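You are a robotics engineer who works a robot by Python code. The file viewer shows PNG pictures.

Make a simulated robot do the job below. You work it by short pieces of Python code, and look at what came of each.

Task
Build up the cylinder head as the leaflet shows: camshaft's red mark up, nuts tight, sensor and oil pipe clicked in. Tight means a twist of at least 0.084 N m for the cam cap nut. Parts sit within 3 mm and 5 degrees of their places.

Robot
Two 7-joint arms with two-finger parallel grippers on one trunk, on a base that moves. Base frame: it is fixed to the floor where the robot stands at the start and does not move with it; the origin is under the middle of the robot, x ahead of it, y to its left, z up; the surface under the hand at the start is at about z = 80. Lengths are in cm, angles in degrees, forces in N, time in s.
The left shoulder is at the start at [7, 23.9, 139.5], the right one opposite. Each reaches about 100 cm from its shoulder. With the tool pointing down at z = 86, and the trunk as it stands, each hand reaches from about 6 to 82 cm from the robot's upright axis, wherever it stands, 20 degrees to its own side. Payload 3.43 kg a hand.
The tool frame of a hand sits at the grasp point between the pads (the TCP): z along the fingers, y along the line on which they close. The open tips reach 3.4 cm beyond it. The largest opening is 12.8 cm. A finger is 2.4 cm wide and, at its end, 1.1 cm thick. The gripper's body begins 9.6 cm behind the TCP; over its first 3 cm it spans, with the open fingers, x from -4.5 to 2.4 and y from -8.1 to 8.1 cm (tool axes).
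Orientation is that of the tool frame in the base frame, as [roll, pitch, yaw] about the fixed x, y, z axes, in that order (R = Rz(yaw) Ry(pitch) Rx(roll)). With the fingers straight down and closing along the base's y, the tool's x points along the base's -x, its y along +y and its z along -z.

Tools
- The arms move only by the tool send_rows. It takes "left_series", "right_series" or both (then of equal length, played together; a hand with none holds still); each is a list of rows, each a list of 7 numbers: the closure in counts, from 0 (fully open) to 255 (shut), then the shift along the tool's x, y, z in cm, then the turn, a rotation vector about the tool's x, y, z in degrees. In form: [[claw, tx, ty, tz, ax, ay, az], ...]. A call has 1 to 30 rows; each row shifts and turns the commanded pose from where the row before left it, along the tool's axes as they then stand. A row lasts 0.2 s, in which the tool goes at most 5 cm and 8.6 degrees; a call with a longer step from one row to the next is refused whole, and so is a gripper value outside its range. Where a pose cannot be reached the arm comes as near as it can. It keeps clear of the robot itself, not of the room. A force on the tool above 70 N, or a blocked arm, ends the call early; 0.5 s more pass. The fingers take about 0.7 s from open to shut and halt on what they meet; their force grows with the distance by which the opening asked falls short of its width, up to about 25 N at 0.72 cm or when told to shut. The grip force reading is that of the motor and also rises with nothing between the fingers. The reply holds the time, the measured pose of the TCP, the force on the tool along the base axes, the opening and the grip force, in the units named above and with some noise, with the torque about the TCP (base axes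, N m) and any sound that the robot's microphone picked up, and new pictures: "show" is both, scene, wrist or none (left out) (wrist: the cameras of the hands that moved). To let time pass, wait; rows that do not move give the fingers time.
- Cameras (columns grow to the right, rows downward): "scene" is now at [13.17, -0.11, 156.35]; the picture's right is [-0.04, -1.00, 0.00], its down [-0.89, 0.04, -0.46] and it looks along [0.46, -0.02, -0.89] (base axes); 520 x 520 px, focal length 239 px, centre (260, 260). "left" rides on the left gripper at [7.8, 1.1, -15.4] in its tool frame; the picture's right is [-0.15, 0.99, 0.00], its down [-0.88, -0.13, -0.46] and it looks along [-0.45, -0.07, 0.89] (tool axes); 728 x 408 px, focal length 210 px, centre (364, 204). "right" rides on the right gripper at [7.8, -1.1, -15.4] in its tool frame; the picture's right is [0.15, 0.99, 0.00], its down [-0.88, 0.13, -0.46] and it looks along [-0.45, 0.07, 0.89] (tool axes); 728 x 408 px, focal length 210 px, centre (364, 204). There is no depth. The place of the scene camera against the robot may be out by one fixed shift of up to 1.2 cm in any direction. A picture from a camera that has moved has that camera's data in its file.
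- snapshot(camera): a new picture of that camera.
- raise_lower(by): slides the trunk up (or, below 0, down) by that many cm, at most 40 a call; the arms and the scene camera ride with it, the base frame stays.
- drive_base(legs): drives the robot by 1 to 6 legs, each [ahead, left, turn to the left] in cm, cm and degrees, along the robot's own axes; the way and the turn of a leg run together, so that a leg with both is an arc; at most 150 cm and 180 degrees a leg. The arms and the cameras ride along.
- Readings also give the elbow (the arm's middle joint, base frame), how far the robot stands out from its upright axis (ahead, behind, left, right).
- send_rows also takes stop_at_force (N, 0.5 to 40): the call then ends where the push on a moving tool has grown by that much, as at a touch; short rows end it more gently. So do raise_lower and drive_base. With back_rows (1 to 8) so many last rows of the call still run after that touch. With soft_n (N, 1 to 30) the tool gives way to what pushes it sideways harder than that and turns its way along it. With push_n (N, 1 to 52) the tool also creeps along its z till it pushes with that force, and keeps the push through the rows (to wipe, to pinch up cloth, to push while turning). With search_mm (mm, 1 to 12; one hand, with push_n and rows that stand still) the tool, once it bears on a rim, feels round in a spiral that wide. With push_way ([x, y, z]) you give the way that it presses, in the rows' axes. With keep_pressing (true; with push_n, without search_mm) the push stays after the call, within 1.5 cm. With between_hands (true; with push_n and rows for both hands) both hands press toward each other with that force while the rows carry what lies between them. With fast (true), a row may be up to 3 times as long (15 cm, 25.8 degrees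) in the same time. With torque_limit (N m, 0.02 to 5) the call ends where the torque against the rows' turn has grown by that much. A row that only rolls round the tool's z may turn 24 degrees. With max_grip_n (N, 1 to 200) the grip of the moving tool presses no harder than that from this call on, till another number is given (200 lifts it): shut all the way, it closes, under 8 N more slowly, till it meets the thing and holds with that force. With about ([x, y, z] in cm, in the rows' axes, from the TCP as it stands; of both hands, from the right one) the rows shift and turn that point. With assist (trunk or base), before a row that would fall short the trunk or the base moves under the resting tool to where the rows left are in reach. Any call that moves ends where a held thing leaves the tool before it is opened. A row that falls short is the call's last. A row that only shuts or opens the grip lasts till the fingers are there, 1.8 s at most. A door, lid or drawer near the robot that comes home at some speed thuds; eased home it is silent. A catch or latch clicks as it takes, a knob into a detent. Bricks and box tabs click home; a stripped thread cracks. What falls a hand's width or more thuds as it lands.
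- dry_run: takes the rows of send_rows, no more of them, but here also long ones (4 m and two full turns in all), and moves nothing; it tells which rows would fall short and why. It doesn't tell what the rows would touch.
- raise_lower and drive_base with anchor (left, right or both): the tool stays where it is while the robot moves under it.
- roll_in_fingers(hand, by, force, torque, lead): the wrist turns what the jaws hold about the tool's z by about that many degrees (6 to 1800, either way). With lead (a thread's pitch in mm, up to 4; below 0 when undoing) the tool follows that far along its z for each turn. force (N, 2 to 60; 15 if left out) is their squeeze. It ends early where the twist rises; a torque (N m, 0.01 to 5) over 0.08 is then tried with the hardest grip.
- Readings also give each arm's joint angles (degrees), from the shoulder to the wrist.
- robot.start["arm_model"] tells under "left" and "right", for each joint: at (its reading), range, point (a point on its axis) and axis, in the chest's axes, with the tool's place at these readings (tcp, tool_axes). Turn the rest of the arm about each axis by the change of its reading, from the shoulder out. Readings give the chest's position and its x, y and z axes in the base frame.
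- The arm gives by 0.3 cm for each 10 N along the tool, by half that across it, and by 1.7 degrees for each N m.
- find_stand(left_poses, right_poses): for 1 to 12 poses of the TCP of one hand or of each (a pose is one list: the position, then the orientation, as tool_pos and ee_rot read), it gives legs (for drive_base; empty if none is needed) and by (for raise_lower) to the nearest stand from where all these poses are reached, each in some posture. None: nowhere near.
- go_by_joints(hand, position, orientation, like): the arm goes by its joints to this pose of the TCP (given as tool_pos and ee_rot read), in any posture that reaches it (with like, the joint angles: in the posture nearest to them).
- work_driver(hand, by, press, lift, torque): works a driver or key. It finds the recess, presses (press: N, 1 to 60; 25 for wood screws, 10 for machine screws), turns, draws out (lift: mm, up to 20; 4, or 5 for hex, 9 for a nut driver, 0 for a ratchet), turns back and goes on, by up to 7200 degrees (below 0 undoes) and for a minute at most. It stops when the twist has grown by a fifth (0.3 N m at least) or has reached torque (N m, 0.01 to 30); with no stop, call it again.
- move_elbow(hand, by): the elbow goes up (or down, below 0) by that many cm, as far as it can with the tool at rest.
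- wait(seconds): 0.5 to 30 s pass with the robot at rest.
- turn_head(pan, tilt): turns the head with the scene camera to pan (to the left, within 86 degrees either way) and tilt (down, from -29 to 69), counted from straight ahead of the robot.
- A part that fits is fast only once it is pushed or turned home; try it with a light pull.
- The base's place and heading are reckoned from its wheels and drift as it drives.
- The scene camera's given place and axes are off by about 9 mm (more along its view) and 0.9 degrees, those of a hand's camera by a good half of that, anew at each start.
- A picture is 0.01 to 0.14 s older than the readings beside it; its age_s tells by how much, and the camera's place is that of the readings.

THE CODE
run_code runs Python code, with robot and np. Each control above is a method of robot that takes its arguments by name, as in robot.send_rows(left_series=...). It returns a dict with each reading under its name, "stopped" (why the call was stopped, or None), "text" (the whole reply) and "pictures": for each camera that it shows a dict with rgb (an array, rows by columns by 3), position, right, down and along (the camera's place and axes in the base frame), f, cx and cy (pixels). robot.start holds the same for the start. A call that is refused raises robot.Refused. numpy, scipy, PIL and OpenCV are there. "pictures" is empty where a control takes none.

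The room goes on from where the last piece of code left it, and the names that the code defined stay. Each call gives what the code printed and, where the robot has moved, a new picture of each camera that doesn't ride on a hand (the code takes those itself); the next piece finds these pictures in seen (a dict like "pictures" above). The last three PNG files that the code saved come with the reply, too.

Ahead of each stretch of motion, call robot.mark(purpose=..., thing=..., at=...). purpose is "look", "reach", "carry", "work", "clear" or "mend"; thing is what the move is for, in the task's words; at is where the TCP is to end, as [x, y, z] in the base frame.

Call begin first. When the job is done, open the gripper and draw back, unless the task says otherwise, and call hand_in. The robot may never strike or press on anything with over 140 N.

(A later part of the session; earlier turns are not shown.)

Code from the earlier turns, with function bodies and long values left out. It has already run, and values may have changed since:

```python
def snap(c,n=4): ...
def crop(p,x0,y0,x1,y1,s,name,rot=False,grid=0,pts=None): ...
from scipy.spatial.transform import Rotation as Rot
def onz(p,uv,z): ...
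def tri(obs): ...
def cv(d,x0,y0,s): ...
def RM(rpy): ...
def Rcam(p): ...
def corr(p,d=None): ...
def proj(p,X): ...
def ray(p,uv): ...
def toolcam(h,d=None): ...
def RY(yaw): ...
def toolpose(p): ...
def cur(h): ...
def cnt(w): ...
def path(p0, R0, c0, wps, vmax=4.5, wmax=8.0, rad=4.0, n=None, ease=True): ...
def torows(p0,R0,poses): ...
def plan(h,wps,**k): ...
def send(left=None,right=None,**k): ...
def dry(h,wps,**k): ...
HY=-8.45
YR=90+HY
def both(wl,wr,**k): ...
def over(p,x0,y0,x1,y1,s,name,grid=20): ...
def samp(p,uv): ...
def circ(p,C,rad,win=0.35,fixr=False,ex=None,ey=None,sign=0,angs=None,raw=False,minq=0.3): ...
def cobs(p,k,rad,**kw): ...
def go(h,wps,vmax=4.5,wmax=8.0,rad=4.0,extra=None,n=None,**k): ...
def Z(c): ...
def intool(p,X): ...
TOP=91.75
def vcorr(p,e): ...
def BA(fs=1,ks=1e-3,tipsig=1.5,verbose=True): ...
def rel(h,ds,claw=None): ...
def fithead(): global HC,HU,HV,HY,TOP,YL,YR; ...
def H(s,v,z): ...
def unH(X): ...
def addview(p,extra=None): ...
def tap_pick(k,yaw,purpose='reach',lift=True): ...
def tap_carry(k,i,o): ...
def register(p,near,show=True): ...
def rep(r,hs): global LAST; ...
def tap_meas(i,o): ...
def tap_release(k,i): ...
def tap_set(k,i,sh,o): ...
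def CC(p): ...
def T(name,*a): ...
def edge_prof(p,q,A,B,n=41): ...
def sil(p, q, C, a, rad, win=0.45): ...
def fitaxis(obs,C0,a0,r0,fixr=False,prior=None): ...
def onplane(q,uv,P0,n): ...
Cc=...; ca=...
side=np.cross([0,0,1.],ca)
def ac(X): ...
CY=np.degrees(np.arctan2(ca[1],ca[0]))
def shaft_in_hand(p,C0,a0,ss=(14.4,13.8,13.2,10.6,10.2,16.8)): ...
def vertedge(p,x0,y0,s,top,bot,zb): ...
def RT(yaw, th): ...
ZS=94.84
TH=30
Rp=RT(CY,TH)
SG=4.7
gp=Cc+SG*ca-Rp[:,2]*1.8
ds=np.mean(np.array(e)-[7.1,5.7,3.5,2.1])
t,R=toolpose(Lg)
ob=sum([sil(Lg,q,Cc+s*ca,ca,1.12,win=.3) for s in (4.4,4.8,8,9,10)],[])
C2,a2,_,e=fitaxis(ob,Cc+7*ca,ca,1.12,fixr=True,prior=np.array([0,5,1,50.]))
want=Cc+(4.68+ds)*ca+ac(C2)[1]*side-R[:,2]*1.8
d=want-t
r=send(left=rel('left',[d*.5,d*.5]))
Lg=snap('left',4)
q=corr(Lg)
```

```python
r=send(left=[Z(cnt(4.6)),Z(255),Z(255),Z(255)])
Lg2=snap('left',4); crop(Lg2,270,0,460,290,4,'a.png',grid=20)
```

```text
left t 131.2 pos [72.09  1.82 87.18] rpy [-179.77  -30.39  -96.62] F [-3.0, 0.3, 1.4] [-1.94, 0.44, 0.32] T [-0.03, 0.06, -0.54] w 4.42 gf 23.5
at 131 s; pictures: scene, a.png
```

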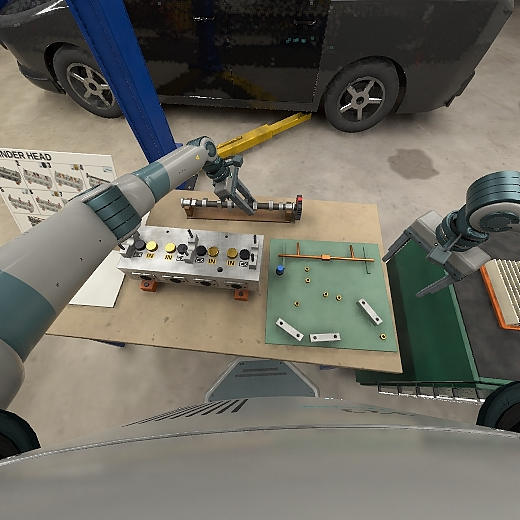

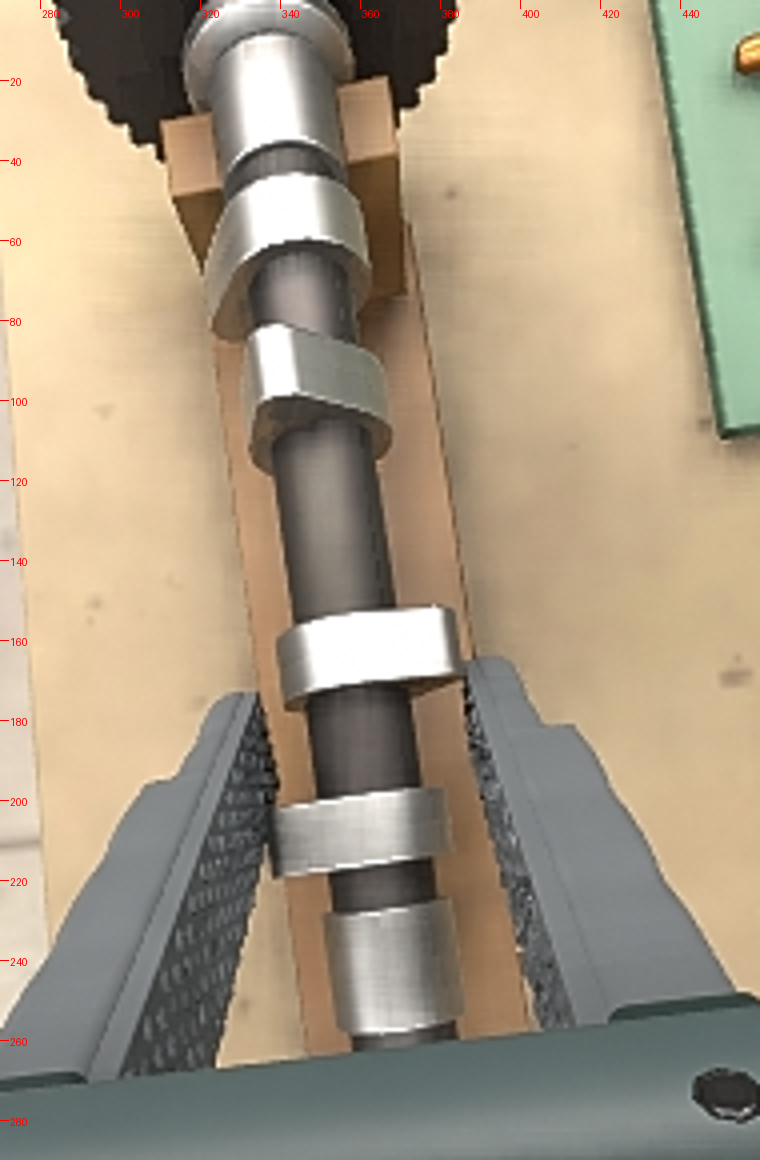

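```python
S_a=snap('scene',8)
r=send(left=rel('left',[(0,0,.25),(0,0,.25),(0,0,.25)])+[Z(255)]*5)
Lg3=snap('left',4); S_b=snap('scene',8)
crop(np.concatenate([Lg2['rgb'][:,270:460],Lg3['rgb'][:,270:460]],1),0,0,380,290,3.5,'a.png')
crop(np.concatenate([S_a['rgb'][185:230],S_b['rgb'][185:230]],0),170,0,320,90,10,'b.png')
print(proj(corr(S_a),Cc),proj(corr(S_b),Cc))
```

```text
left t 132.9 pos [72.07  1.71 87.96] rpy [-179.83  -30.49  -95.84] F [-1.4, -0.3, -5.4] [-1.26, -0.49, -8.24] T [-0.08, 0.05, 0.06] w 3.64 gf 25.1
[238.14 205.06] [238.13 205.08]
at 133 s; pictures: scene, a.png, b.png
```

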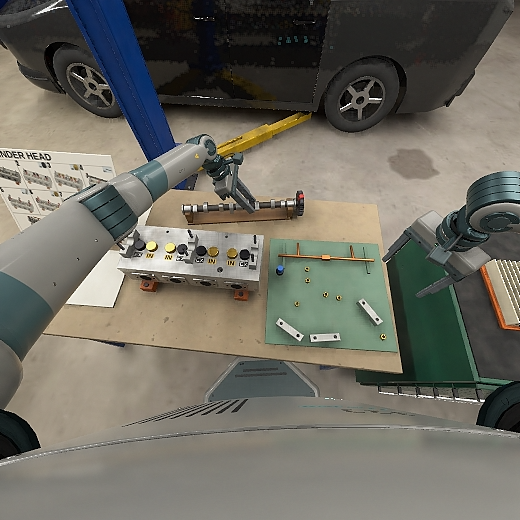

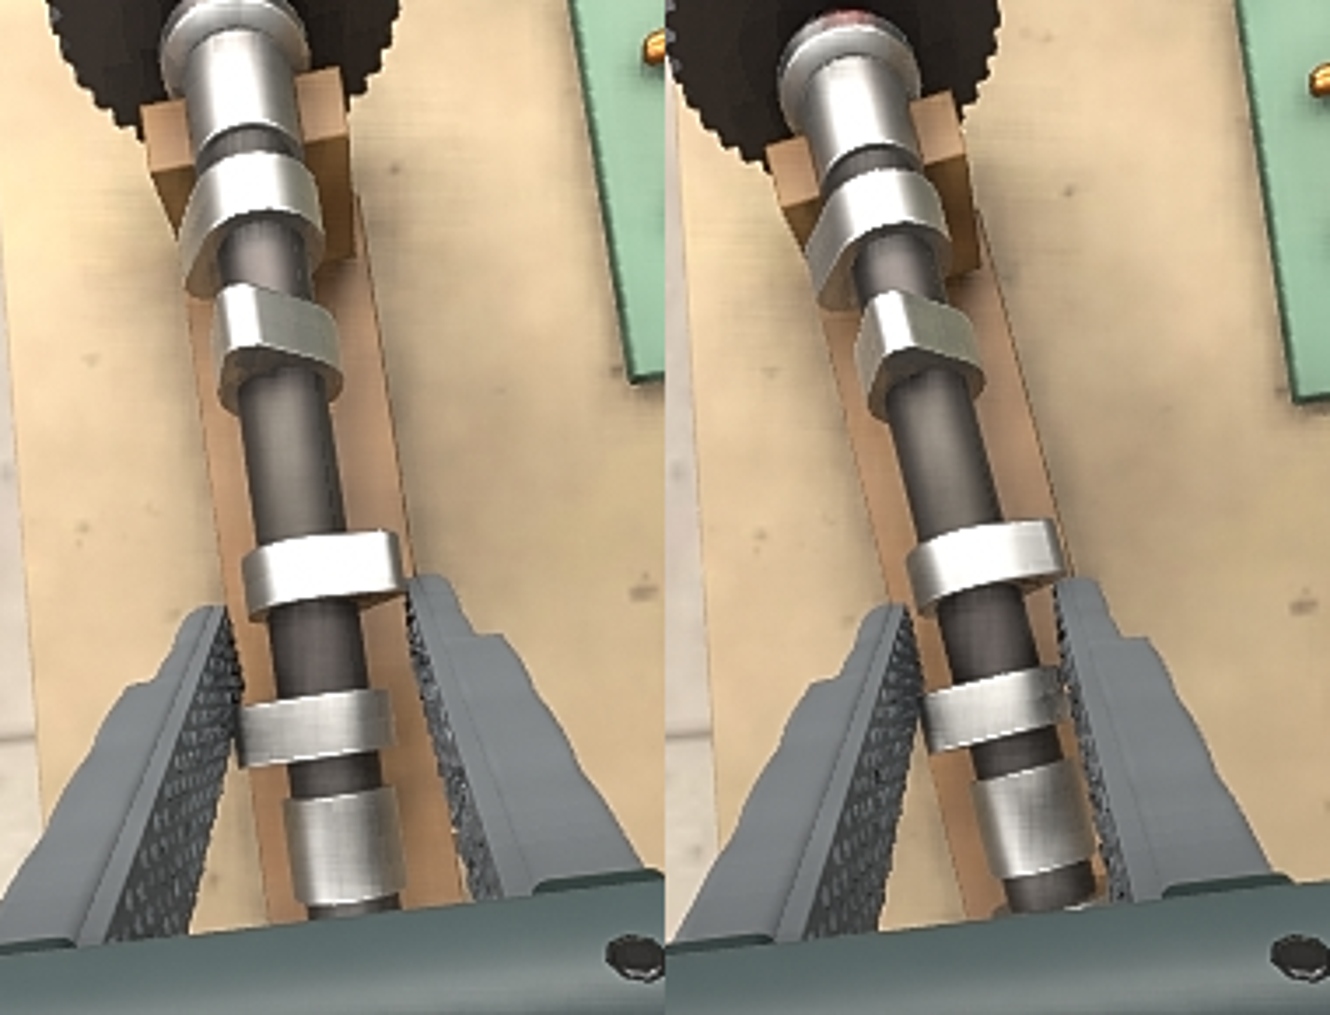

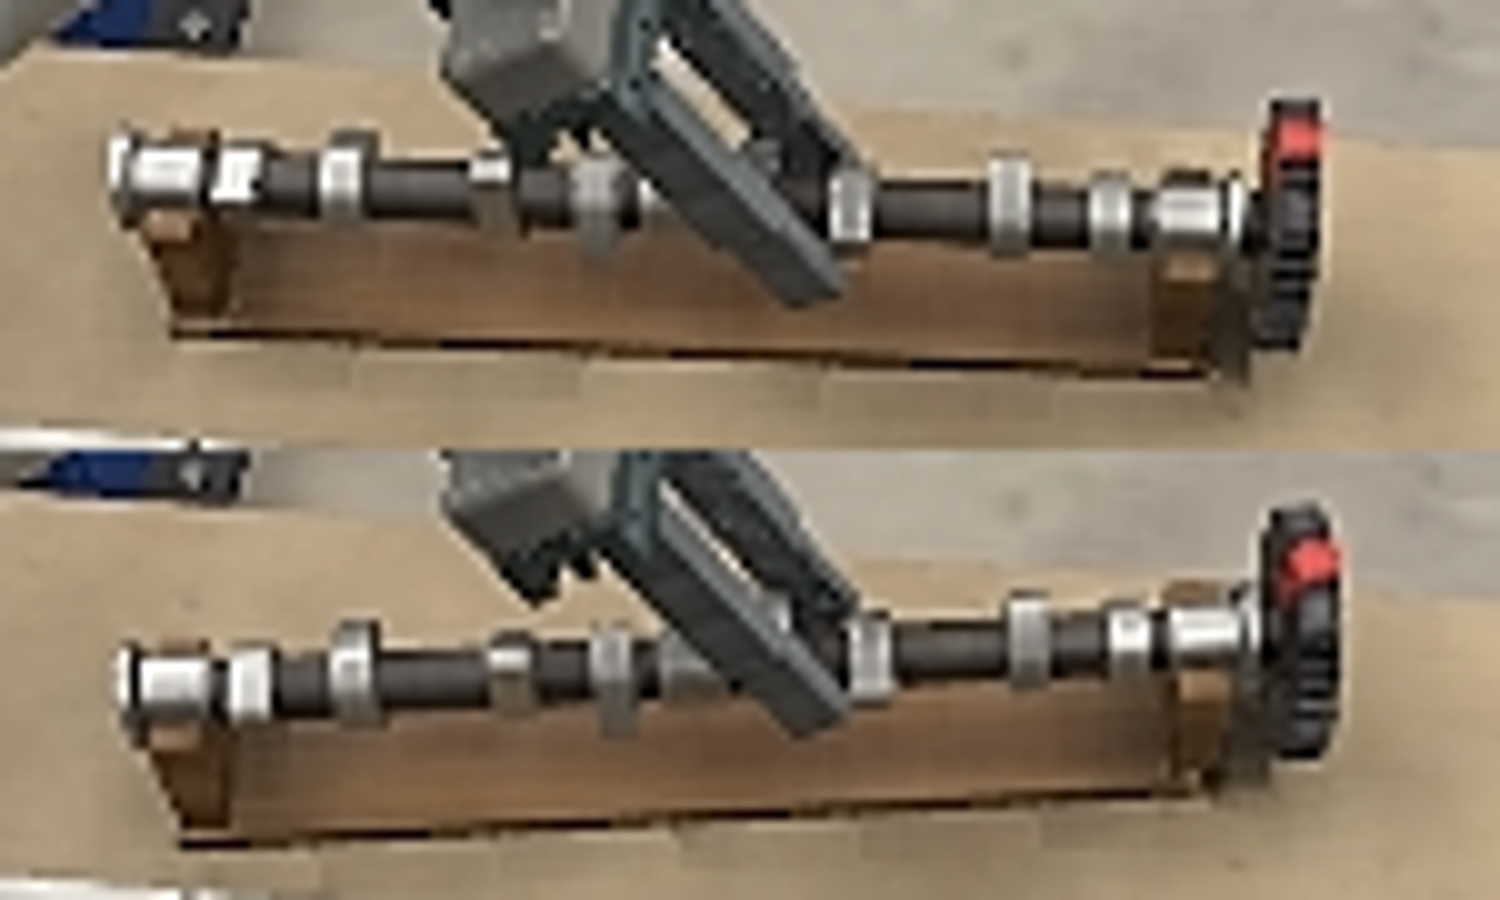

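```python
robot.mark(purpose='mend',thing='camshaft',at=[72.07,1.7,87.7])
r=send(left=rel('left',[(0,0,-.2)])+[Z(cnt(5.0)),Z(cnt(7))])
Lg4=snap('left',6); S_c=snap('scene',10); R_c=snap('right',8)
crop(Lg4,250,0,480,290,5,'a.png',grid=20); crop(S_c,170,180,320,235,10,'b.png',grid=10); crop(R_c,555,80,728,240,7,'c.png',grid=10)
```

```text
left t 133.9 pos [72.23  1.86 87.6 ] rpy [-179.92  -30.44  -95.66] F [0.9, -0.2, -0.3] [0.12, 0.12, 0.15] T [0.01, 0.03, -0.03] w 7.05 gf 0.1
at 134 s; pictures: scene, a.png, b.png, c.png
```

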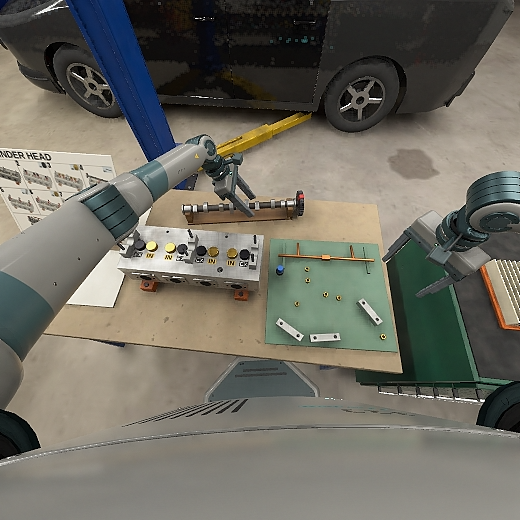

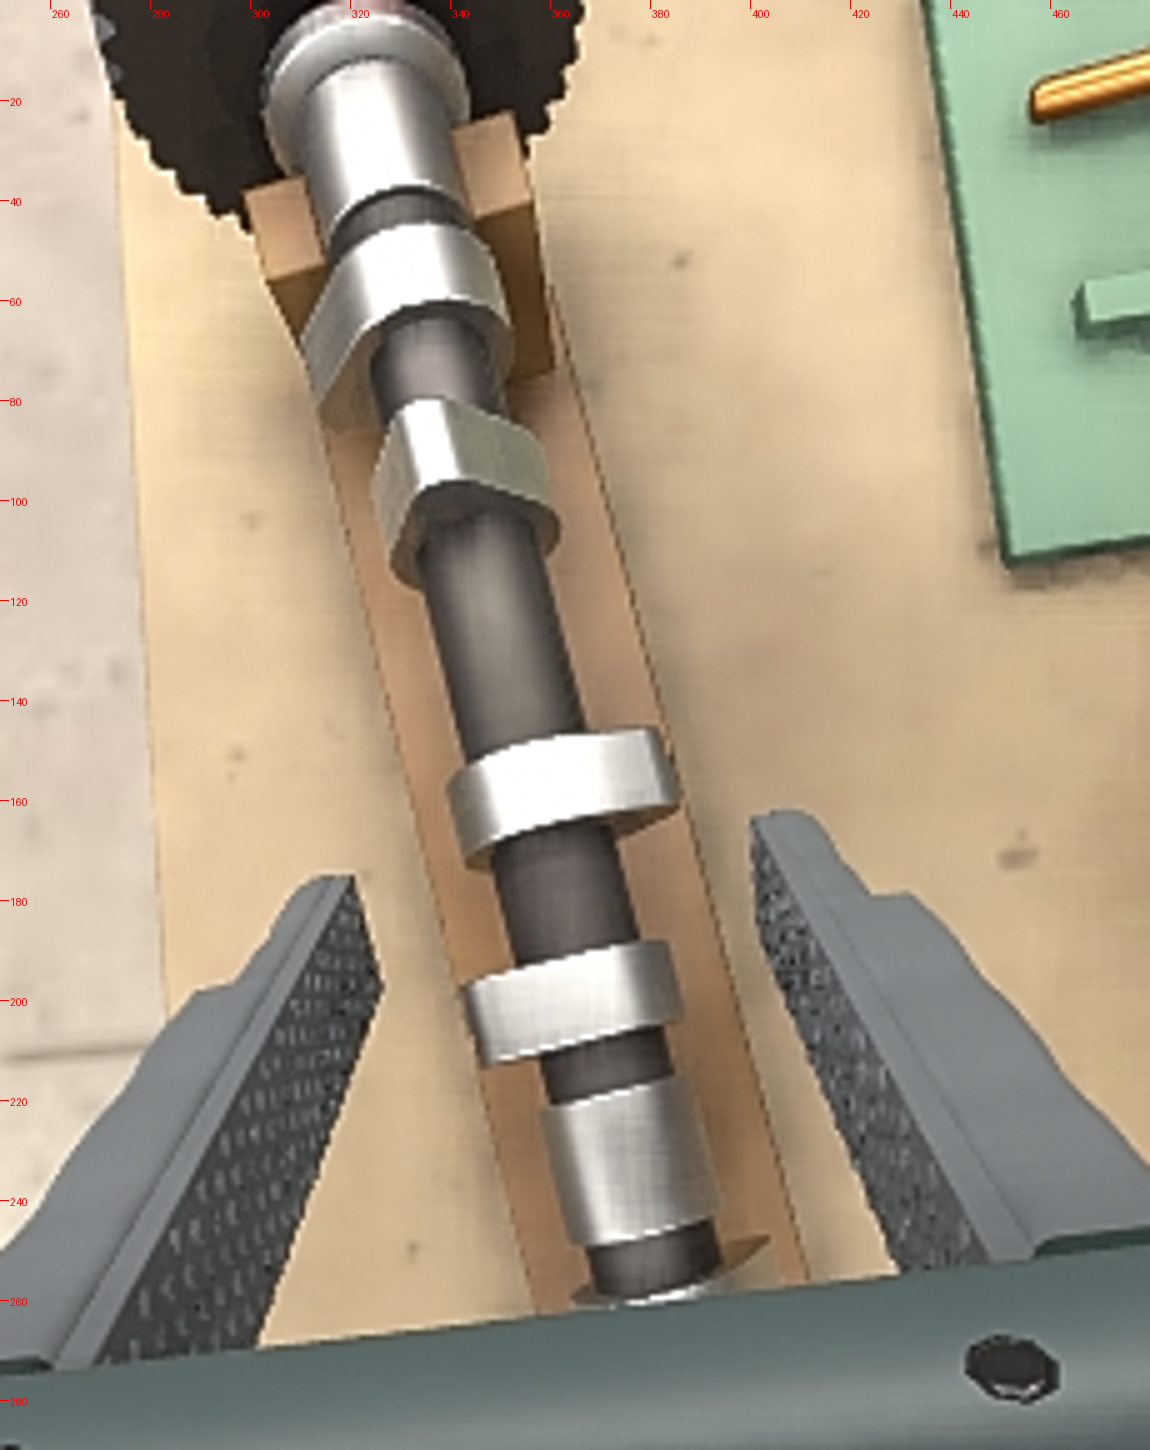

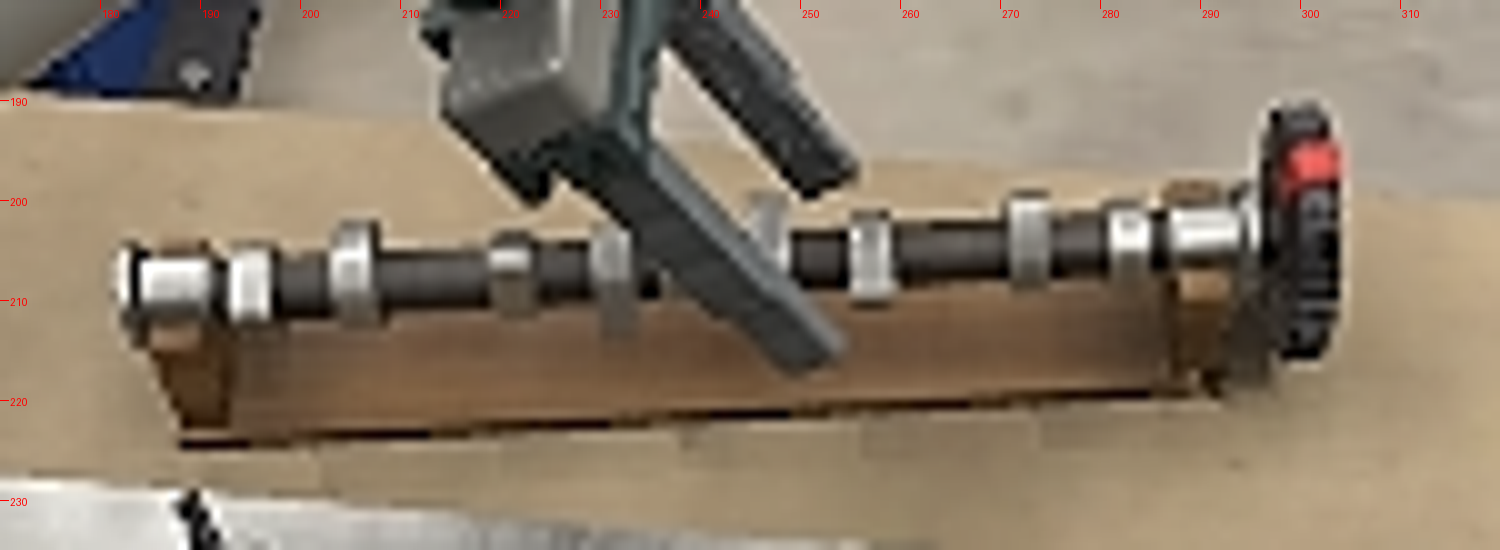

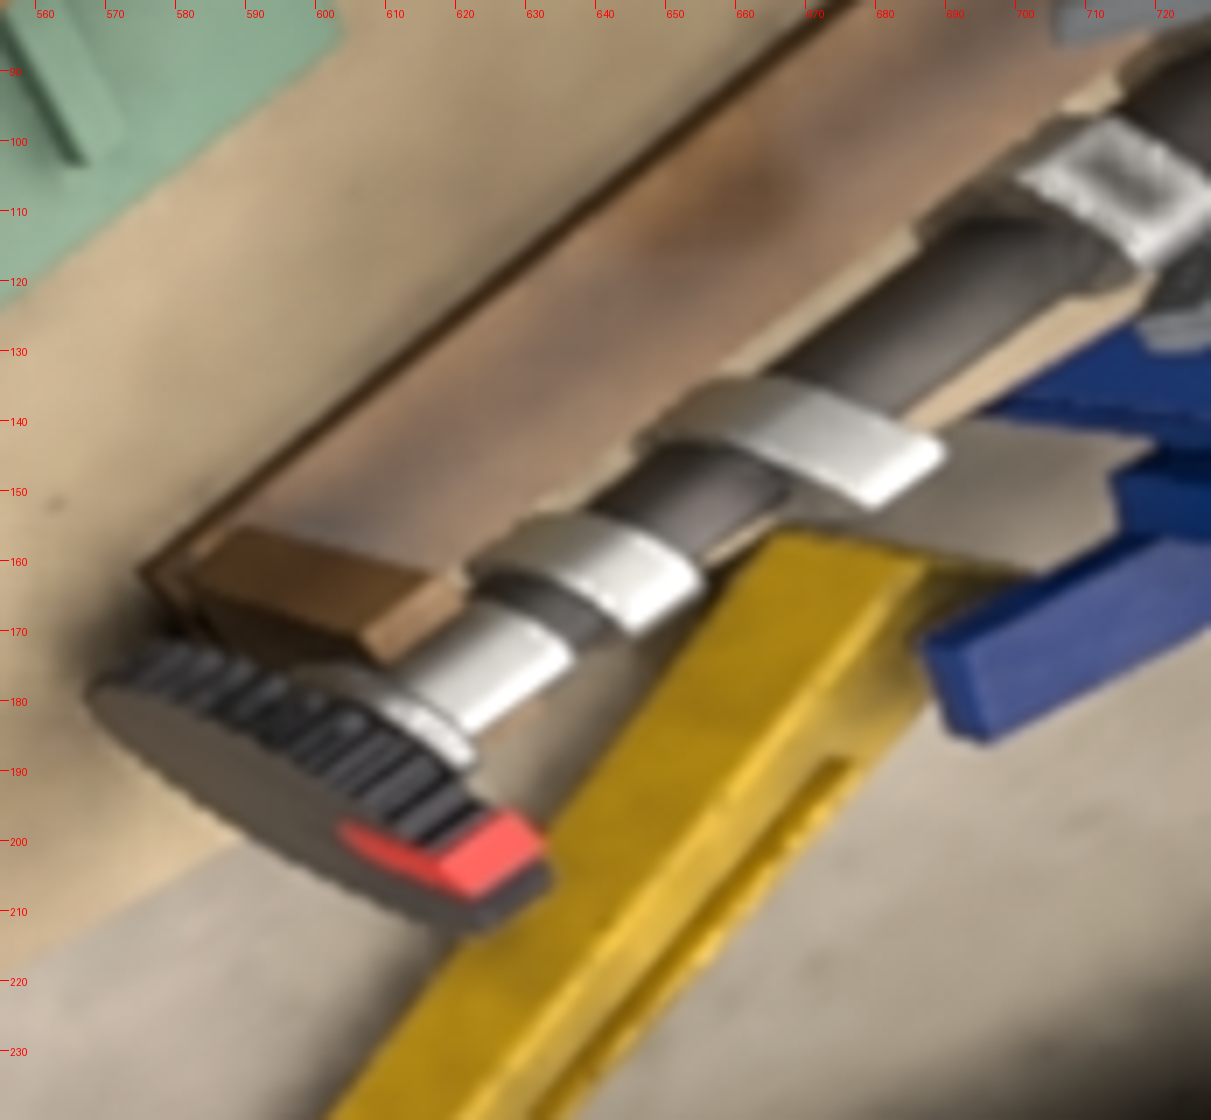

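```python
Cc_old,ca_old=Cc.copy(),ca.copy()
A_=onz(corr(Lg4),(250+378/5,130/5),85.65+.5);B_=onz(corr(Lg4),(250+655/5,1262/5),85.65+.5)
ca=(A_-B_)/np.linalg.norm(A_-B_); Cc=B_+1.6*ca; Cc[2]=85.65
for it in range(3):
    obs=[]
    for p,ss in [(Lg4,[13.8,13.2,10,9.2,8.4,7.8,4.2,4.6,5.0,1.65,-1.6]*2),(R_c,[9.2]),(S_c,[9.2,-9.2,-9.6,-8.8])]:
        for s in ss: obs+=sil(p,corr(p),Cc+s*ca,ca,1.12,win=.35)
    Cc,ca,cr,e=fitaxis(obs,Cc,ca,1.12,fixr=True,prior=np.array([0,1.,0,50.]))
side=np.cross([0,0,1.],ca); q=corr(Lg4)
e=[ac(onz(q,(250+u/5,v/5),Cc[2]+1.55))[0] for u,v in [(543,733),(560,822),(575,953),(590,1040)]]; ds=np.mean(np.array(e)-[7.1,5.7,3.5,2.1]); Cc=Cc+ds*ca
CY=np.degrees(np.arctan2(ca[1],ca[0])); print(Cc,ca,CY,e)
red=T('red',((R_c,555,80,7),(492,853)),((S_c,170,180,10),(1312,163))); d=ac(red); print(d,np.degrees(np.arctan2(d[1],d[2])))
def grips(C,yaw,sL,thL,sR,thR,flipL=0,flipR=180,dz=1.8):
    a=np.array([np.cos(np.radians(yaw)),np.sin(np.radians(yaw)),0]); RL=RT(yaw+flipL,thL);RR=RT(yaw+flipR,thR)
    return (np.array(C)+sL*a-RL[:,2]*dz,RL),(np.array(C)+sR*a-RR[:,2]*dz,RR)
def dry2(seq):
    rl=torows(*cur('left'),[(a[0],a[1],0) for a,b in seq]); rr=torows(*cur('right'),[(b[0],b[1],0) for a,b in seq])
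    print(robot.dry_run(left_series=rl,right_series=rr)['text'])
g1=lambda C,y:grips(C,y,-9.2,15,9.4,0)
REST=H(-12,0,TOP+1.2+1.4)
seq=[(g1(Cc+[0,0,7],CY)[0],((55,-25,103),RY(100))),g1(Cc+[0,0,7],CY),g1(Cc,CY),g1(Cc+[0,0,8],CY),g1(Cc+[-3,0,19],CY+5),g1((62,6,105),CY+30),g1((54,6,105),CY+60),g1(REST+[0,0,8],HY),g1(REST,HY)]
dry2(seq)
```

```text
[71.87  4.93 85.58] [ 0.02 -1.    0.  ] -89.08420345549558 [np.float64(7.248092098437391), np.float64(5.759075553013892), np.float64(3.6349058507641314), np.float64(2.220366785275055)]
red [ 71.82 -16.81  89.74] [-0.26 -0.47  0.1  -0.2 ]
[21.74 -0.4   4.17] -5.43866209479763
every row is in reach
at 134 s; pictures: scene
```

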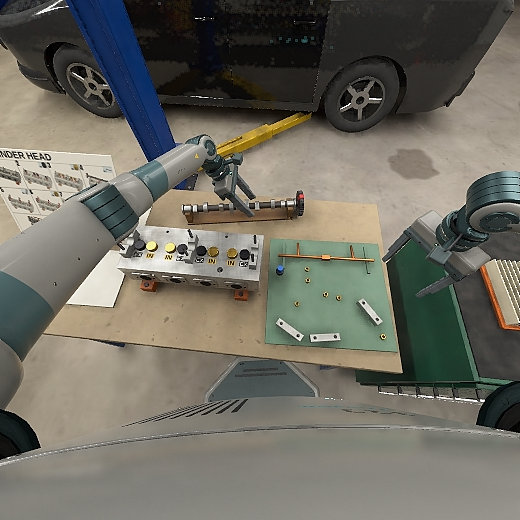

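```python
def G_(C,yaw,s,flip,th,roll=0,dz=1.8,up=0):
    a=np.array([np.cos(np.radians(yaw)),np.sin(np.radians(yaw)),0]); R=Rot.from_rotvec(a*np.radians(roll)).as_matrix()@RT(yaw+flip,th)
    return (np.array(C,float)+s*a-R[:,2]*(dz+up),R)
def dry2(seq,show=True):
    rl=torows(*cur('left'),[(a[0],a[1],0) for a,b in seq]); rr=torows(*cur('right'),[(b[0],b[1],0) for a,b in seq])
    t=robot.dry_run(left_series=rl,right_series=rr)['text']
    if show: print(t)
    return t
FIN=H(0,0,ZS)
for sr,ry,roll,thR in [(-12,HY,0,0),(-12,HY,-25,0),(-12,HY+15,-20,0),(-12,HY+25,0,0),(-12,HY+15,-20,-15),(-6.4,HY+15,-20,0)]:
    RS=H(sr,0,TOP+2.6); a=np.array([np.cos(np.radians(ry)),np.sin(np.radians(ry)),0]); sd=np.cross([0,0,1.],a)
    LG=lambda C,y,up=0:G_(C,y,22.3,0,0,roll,up=up); RB=lambda C,y,up=0:G_(C,y,-9.2,180,0,up=up)
    RA=G_(RS,ry,9.4,180,0); RA2=G_(RS,ry,9.4,180,thR); LB=G_(RS,ry,-9.2,0,15)
    seq=[g1(Cc+[0,0,7],CY),g1((62,6,105),CY+30),g1((54,6,105),CY+60),g1(RS+[0,0,8],ry),(LB,RA),
     ((LB[0]+[0,0,8],LB[1]),RA),((LB[0]+[0,0,9]+20*sd,RT(ry,0)),RA),((LG(RS,ry)[0]+[0,0,9]+20*sd,LG(RS,ry)[1]),RA2),(LG(RS,ry,8),RA2),(LG(RS,ry),RA2),
     (LG(RS,ry),(RA2[0]+[0,0,5],RA2[1])),(LG(RS,ry),RB(RS,ry,5)),(LG(RS,ry),RB(RS,ry)),
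     (LG(RS+[0,0,9],ry),RB(RS+[0,0,9],ry)),(LG((50,12,104),45),RB((50,12,104),45)),(LG(FIN+[0,0,9],YR),RB(FIN+[0,0,9],YR)),(LG(FIN,YR),RB(FIN,YR))]
    try: print(sr,round(ry),roll,thR,dry2(seq,False)[:420])
    except Exception as ex: print(ex)
```

```text
-12 -9 0 0 every row is in reach
-12 -9 -25 0 every row is in reach
-12 6 -20 0 left hand would fall short: row 7 (row 7: joint 4 at its end (1 is at the shoulder); short by 10.0 cm and 7.0 degrees; another posture of the arm reaches the last pose; with assist the robot looks for a place from which the rows are in reach)
-12 16 0 0 left hand would fall short: row 7 (row 7: joint 4 at its end (1 is at the shoulder); short by 10.8 cm and 8.0 degrees; another posture of the arm reaches the last pose; with assist the robot looks for a place from which the rows are in reach)
-12 6 -20 -15 left hand would fall short: row 7 (row 7: joint 4 at its end (1 is at the shoulder); short by 10.0 cm and 7.0 degrees; another posture of the arm reaches the last pose; with assist the robot looks for a place from which the rows are in reach)
-6.4 6 -20 0 left hand would fall short: row 7 (row 7: joint 4 at its end (1 is at the shoulder); short by 15.1 cm and 11.0 degrees; another posture of the arm reaches the last pose; with assist the robot looks for a place from which the rows are in reach)
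at 134 s; pictures: scene
```

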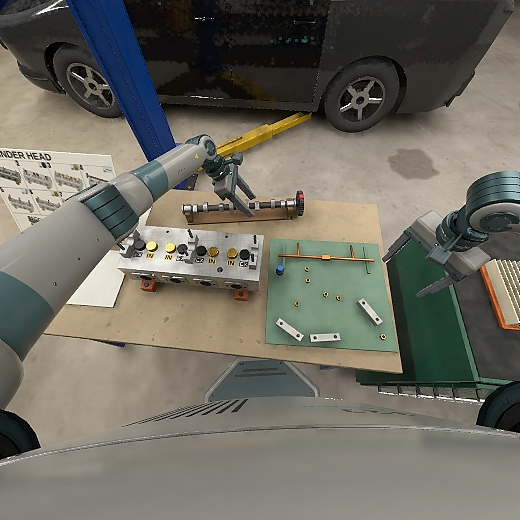

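```python
for sL,thL in [(-9.2,15),(-9.2,5),(-9.2,0),(-5,0),(0,0)]:
    print(sL,thL,dry2([grips(Cc+[0,0,7],CY,-9.2,15,9.4,0),grips(Cc+[0,0,7],CY,sL,thL,9.4,0)],False)[:200])
RS=H(-12,0,TOP+2.6); ry=HY; sd=HU
for roll,sA,dy in [(0,9.4,0),(0,9.4,3),(0,9.4,6),(-20,9.4,6),(-20,9.4,10),(0,13,0)]:
    LG=lambda C,y,up=0:G_(C,y,22.3,0,0,roll,up=up); RA=G_(RS,ry,9.4,180,0); RA2=G_(RS+dy*HU,ry,sA,180,0); LB=G_(RS,ry,-9.2,0,15)
    seq=[g1(Cc+[0,0,7],CY),g1((62,6,105),CY+30),g1((54,6,105),CY+60),g1(RS+[0,0,8],ry),(LB,RA),
     ((LB[0]+[0,0,8],LB[1]),RA),((LB[0]+[0,0,9]+20*sd+6*HV,RT(ry,0)),RA),((LG(RS,ry)[0]+[0,0,9]+20*sd,LG(RS,ry)[1]),RA),(LG(RS,ry,8),RA),(LG(RS,ry),RA),(LG(RS,ry),RA2)]
    print(roll,sA,dy,dry2(seq,False)[:200])
```

```text
-9.2 15 every row is in reach
-9.2 5 every row is in reach
-9.2 0 every row is in reach
-5 0 every row is in reach
0 0 left hand would fall short: row 2 (row 2: the arm would meet the other arm; short by 2.9 cm and 4.0 degrees; another posture of the arm reaches the last pose; with assist the robot looks for a place f
0 9.4 0 every row is in reach
0 9.4 3 right hand would fall short: row 11 (row 11: the arm would meet the other arm; short by 1.5 cm and 0.0 degrees; another posture of the arm reaches the last pose; with assist the robot looks for a plac
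0 9.4 6 right hand would fall short: row 11 (row 11: the arm would meet the other arm; short by 4.5 cm and 0.0 degrees; the last pose is in reach with the trunk moved by 5.0 cm; with assist the robot looks fo
-20 9.4 6 every row is in reach
-20 9.4 10 right hand would fall short: row 11 (row 11: the arm would meet the other arm; short by 2.1 cm and 0.0 degrees; the last pose is in reach with the trunk moved by -25.0 cm; with assist the robot looks 
0 13 0 right hand would fall short: row 11 (row 11: the arm would meet the other arm; short by 2.2 cm and 0.0 degrees; another posture of the arm reaches the last pose; with assist the robot looks for a plac
at 134 s; pictures: scene
```

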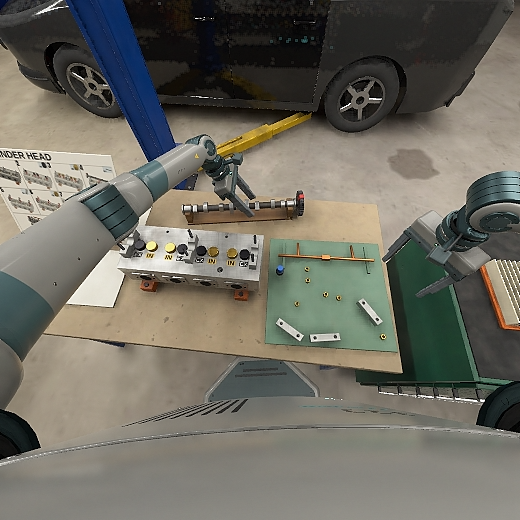

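```python
THL=17; SL=-9.2; SR=9.45
gL=G_(Cc,CY,SL,0,THL); gR=G_(Cc,CY,SR,180,0)
robot.mark(purpose='reach',thing='camshaft',at=list(gR[0]))
wr=[((62,-18,102),RY(97),cnt(5)),(gR[0]+[0,-1,9],gR[1],None),(gR[0]+[0,0,5],None,None)]
rr=plan('right',wr,vmax=4.2)
rl=plan('left',[(G_(Cc,CY,-1,0,25)[0]+[0,0,.8],RT(CY,25),None),(gL[0],gL[1],cnt(6))],vmax=2.5)
print(len(rl),len(rr)); rl+= [Z(cnt(4.5))]*(len(rr)-len(rl))
print(robot.dry_run(left_series=rl,right_series=rr)['text'])
r=send(rl,rr)
La=snap('left',5);Ra=snap('right',5)
crop(La,260,0,470,290,4,'a.png',grid=20,pts=[proj(corr(La),Cc+(s+d)*ca+[0,0,1.55]) for s in (-12,-6.4,-2.8,2.8) for d in (-.7,.7)])
crop(Ra,260,0,470,290,4,'b.png',grid=20,pts=[proj(corr(Ra),Cc+(s+d)*ca+[0,0,1.55]) for s in (12,6.4,-2.8,2.8,15.6) for d in (-.7,.7)])
```

```text
7 14
every row is in reach
left t 138.1 pos [71.8  14.77 87.41] rpy [-179.79  -16.96  -89.19] F [1.0, -0.4, -0.8]  T [0.01, 0.02, 0.0] w 4.54 gf 0.0
right t 138.1 pos [71.99 -4.53 92.65] rpy [-179.95    0.17   91.21] F [-0.8, 0.1, 0.4]  T [-0.02, 0.02, 0.0] w 4.99 gf 0.0
at 138 s; pictures: scene, a.png, b.png
```

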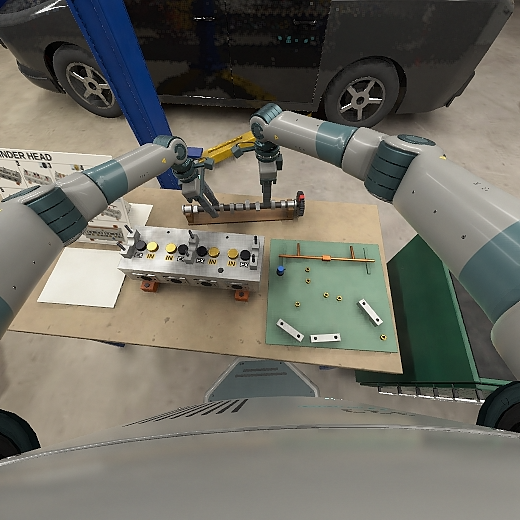

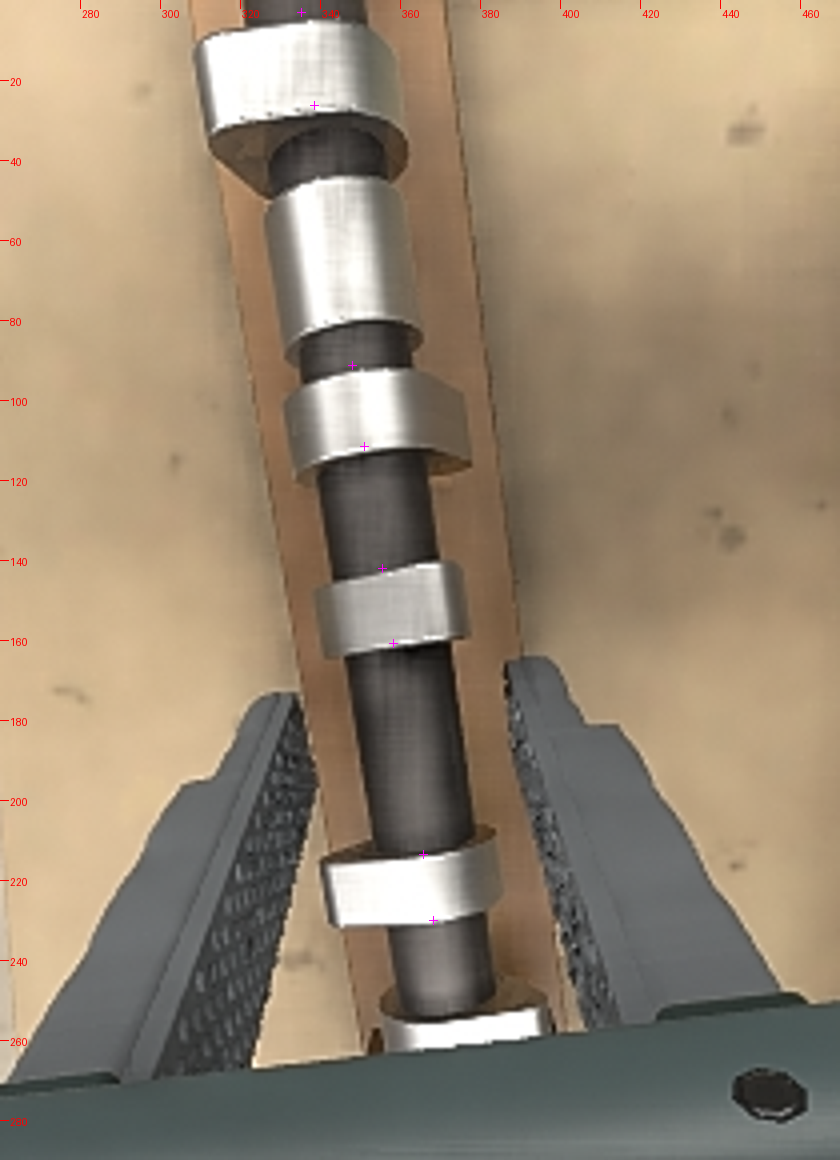

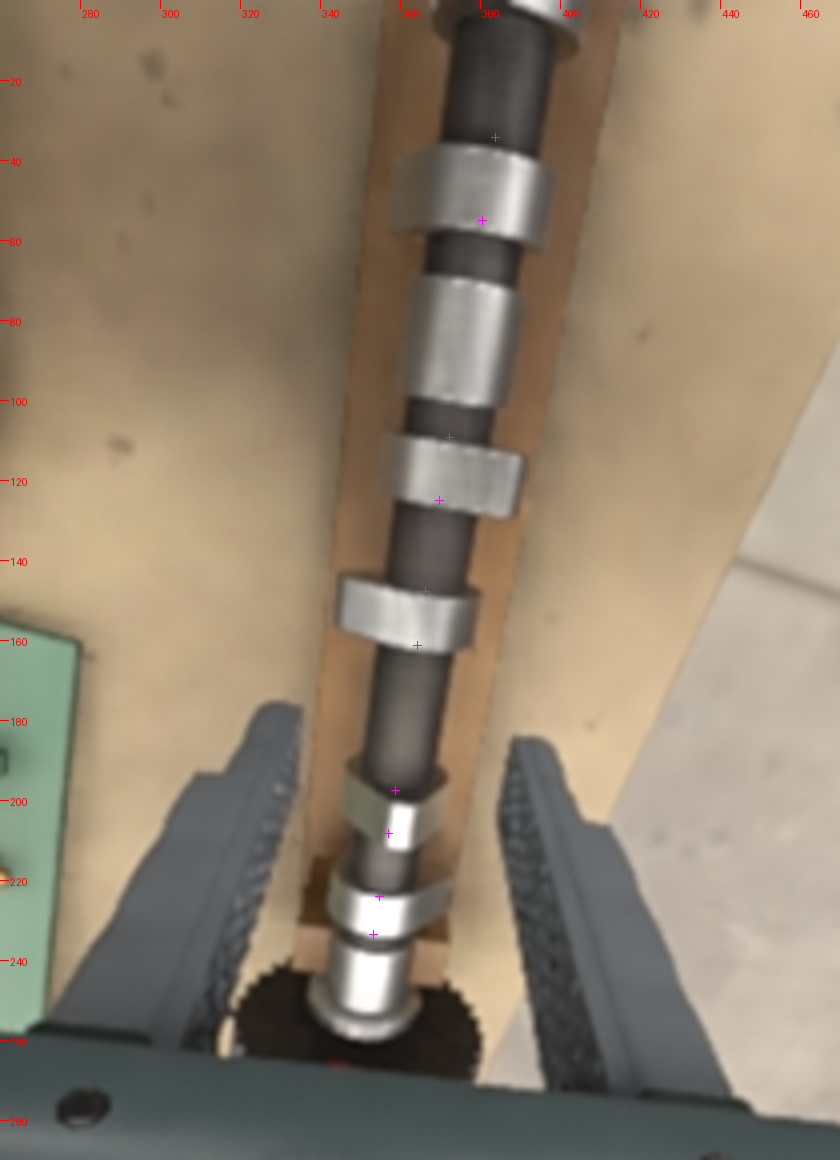

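```python
def lat(p,C,a,ss,s0):
    q=corr(p); sd=np.cross([0,0,1.],a); sd/=np.linalg.norm(sd); out=[]
    for s in ss:
        o=sil(p,q,C+s*a,a,1.12,win=.45); d=(o[0][1]+o[1][1]); n=np.cross(sd,a); X=o[0][0]+d*((C-o[0][0])@n)/(d@n)
        w=np.linalg.norm(X-o[0][0])*np.linalg.norm(o[0][1]-o[1][1]); out.append(((X-C)@a,(X-C)@sd,w))
    out=np.array(out); k=np.polyfit(out[:,0],out[:,1],1); print(out.T, 'yaw',np.degrees(k[0])); return np.polyval(k,s0),np.degrees(k[0])
yl,_=lat(La,Cc,ca,[-10,-9.4,-8.8,-8,-4.9,-4.3,-13.5],SL); yr,_=lat(Ra,Cc,ca,[9.8,9.2,8.6,8,4.9,4.4,-4.4],SR)
tL,RL=toolpose(La); tR,RR=toolpose(Ra)
dL=gL[0]+yl*side-0.06*ca-tL; dR=gR[0]+yr*side+0.1*ca-tR; print(dL,dR)
rl=rel('left',[dL*.5,dL*.5,(0,0,0),(0,0,0)]); rr=rel('right',[dR*[.6,.6,.25],dR*[.4,.4,.35],dR*[0,0,.28],dR*[0,0,.12]],claw=cnt(4.5))
r=send(rl,rr)
La=snap('left',3);Ra=snap('right',3)
yl,_=lat(La,Cc,ca,[-10,-9.4,-8.8,-8,-4.9,-4.3,-13.5],SL); yr,_=lat(Ra,Cc,ca,[9.8,9.2,8.6,8,4.9,4.4,-4.4],SR)
print(intool(La,Cc+SL*ca+yl*side),intool(Ra,Cc+SR*ca+yr*side))
crop(np.concatenate([La['rgb'][:,280:450],Ra['rgb'][:,280:450]],1),0,0,340,290,4,'a.png')
```

```text
[[-10.    -9.4   -8.8   -8.    -4.9   -4.3  -13.5 ]
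 [  0.04   0.04   0.03   0.02   0.02   0.03   0.04]
 [  2.27   2.26   2.25   2.25   2.25   2.27   2.25]] yaw -0.1434491732561991
[[ 9.8   9.2   8.6   8.    4.9   4.4  -4.4 ]
 [ 0.04  0.03  0.02  0.02  0.01  0.01 -0.03]
 [ 2.21  2.22  2.2   2.19  2.22  2.22  2.22]] yaw 0.24198847772082602
[-0.06 -0.05 -0.11] [ 0.06 -0.09 -5.28]
left t 139.4 pos [71.73 14.59 87.33] rpy [-179.78  -17.03  -89.24] F [0.8, -0.1, 0.1]  T [-0.03, 0.01, 0.03] w 4.54 gf 0.1
right t 139.4 pos [72.12 -4.42 87.05] rpy [-179.81    0.33   91.09] F [-0.1, -0.3, -0.1]  T [-0.01, 0.02, -0.01] w 4.51 gf 0.1
[[-10.    -9.4   -8.8   -8.    -4.9   -4.3  -13.5 ]
 [  0.06   0.04   0.05   0.04   0.03   0.03   0.07]
 [  2.26   2.27   2.26   2.24   2.25   2.24   2.24]] yaw -0.23923413573589042
[[ 9.8   9.2   8.6   8.    4.9   4.4  -4.4 ]
 [ 0.05  0.04  0.04  0.04  0.04  0.04 -0.01]
 [ 2.2   2.2   2.2   2.2   2.23  2.22  2.2 ]] yaw 0.18473940243798778
[-0.07 -0.02  1.81] [-0.09 -0.05  1.47]
at 139 s; pictures: scene, a.png
```

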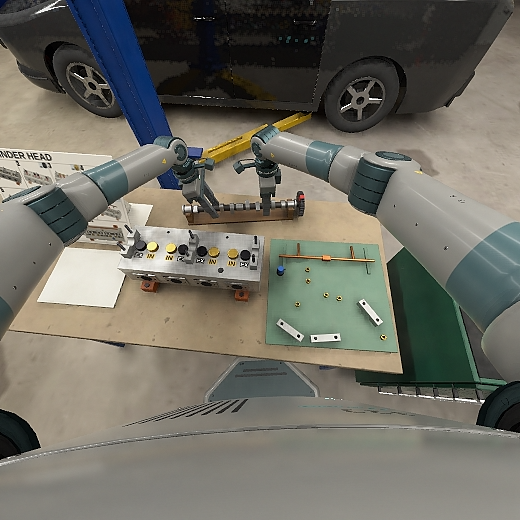

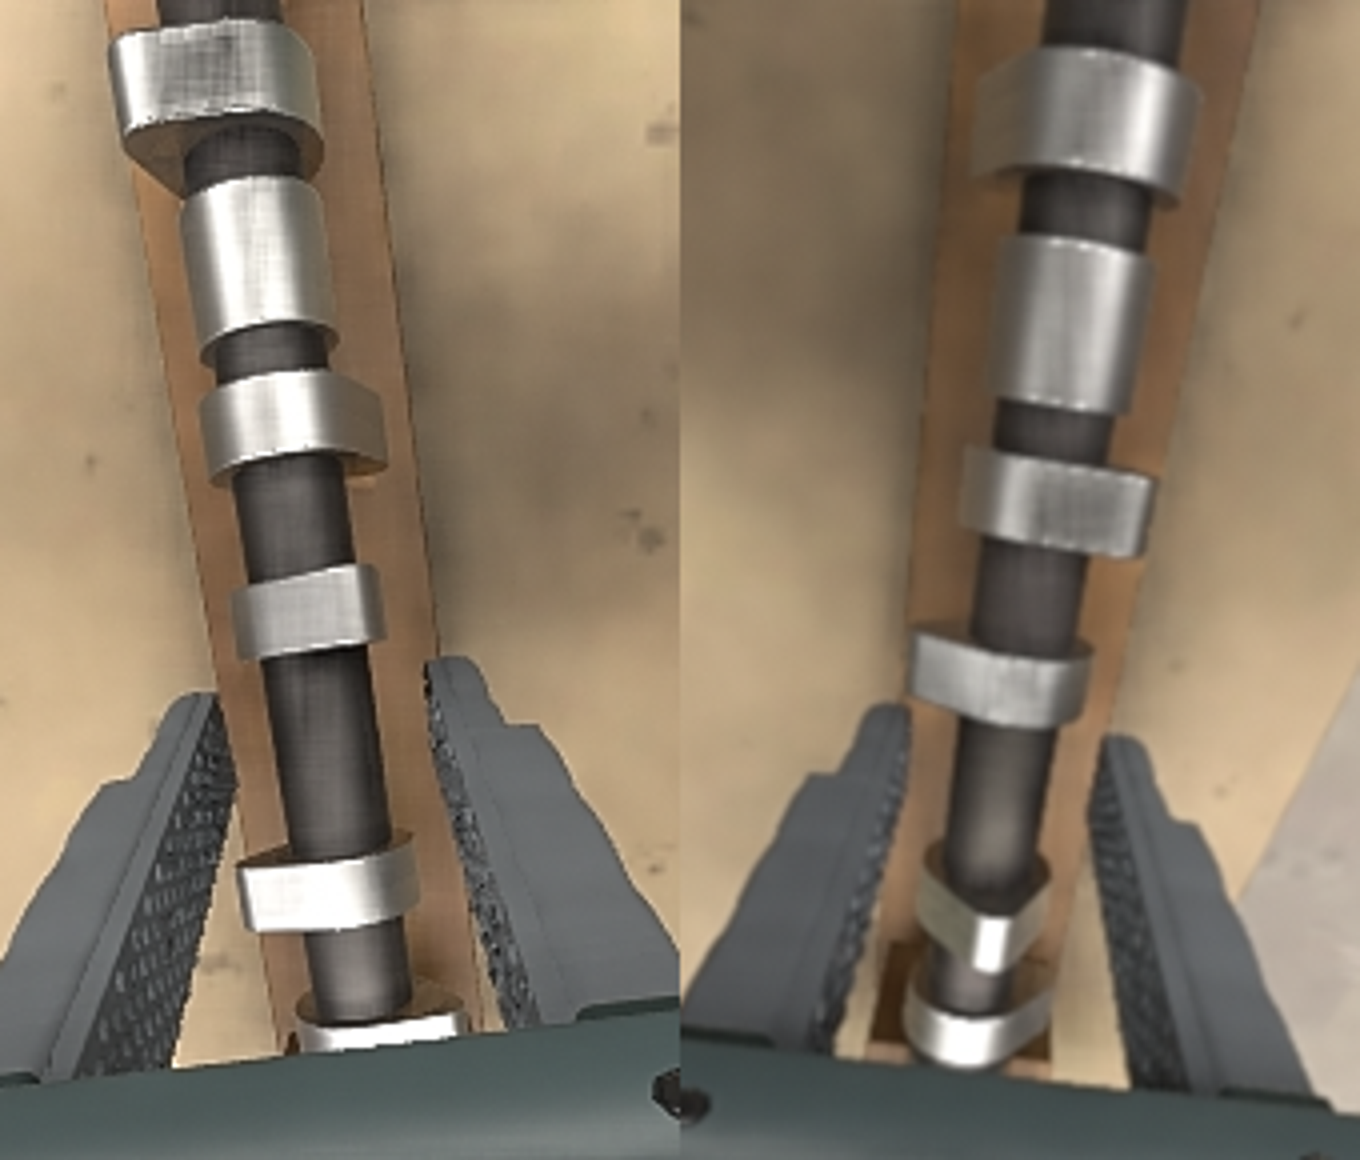

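```python
print({k:v for k,v in robot.dry_run(left_series=[Z(cnt(4.5))]).items()})
r=send([Z(cnt(3)),Z(255),Z(255)],[Z(cnt(3)),Z(255),Z(255)])
La=snap('left',3);Ra=snap('right',3)
robot.mark(purpose='carry',thing='camshaft',at=list(G_(RS,HY,SR,180,0)[0]))
ds=[(0,0,.3),(0,0,.6),(0,0,.7),(0,0,.6),(0,0,.3)]
r=send(rel('left',ds)+[Z(255)]*3,rel('right',ds)+[Z(255)]*3)
Lb_=snap('left',3);Rb_=snap('right',3)
crop(np.concatenate([La['rgb'][:,300:430],Lb_['rgb'][:,300:430],Ra['rgb'][:,300:430],Rb_['rgb'][:,300:430]],1),0,0,520,290,3,'a.png')
```

```text
{'stopped': None, 'text': 'every row is in reach', 'every row is in reach': '', 'pictures': {}}
left t 140.6 pos [71.75 14.55 87.28] rpy [-179.8   -17.07  -89.25] F [2.0, -2.5, -0.7] [0.65, -0.12, 0.0] T [-0.01, -0.01, -0.01] w 2.25 gf 24.6
right t 140.6 pos [72.02 -4.54 87.11] rpy [179.85   0.39  91.1 ] F [-2.9, -0.3, 0.4] [-0.9, -0.11, 0.56] T [0.01, -0.06, 0.01] w 2.25 gf 24.9
left t 142.3 pos [71.76 14.57 89.88] rpy [-179.87  -17.28  -89.37] F [-1.4, -1.6, -4.7] [-1.27, -2.34, -4.29] T [-0.1, 0.01, -0.12] w 2.25 gf 25.4
right t 142.3 pos [72.16 -4.68 89.39] rpy [-179.77    0.24   90.99] F [1.8, 0.9, -16.8] [0.79, 2.1, -15.71] T [-0.05, 0.04, -0.09] w 2.25 gf 24.9
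at 142 s; pictures: scene, a.png
```

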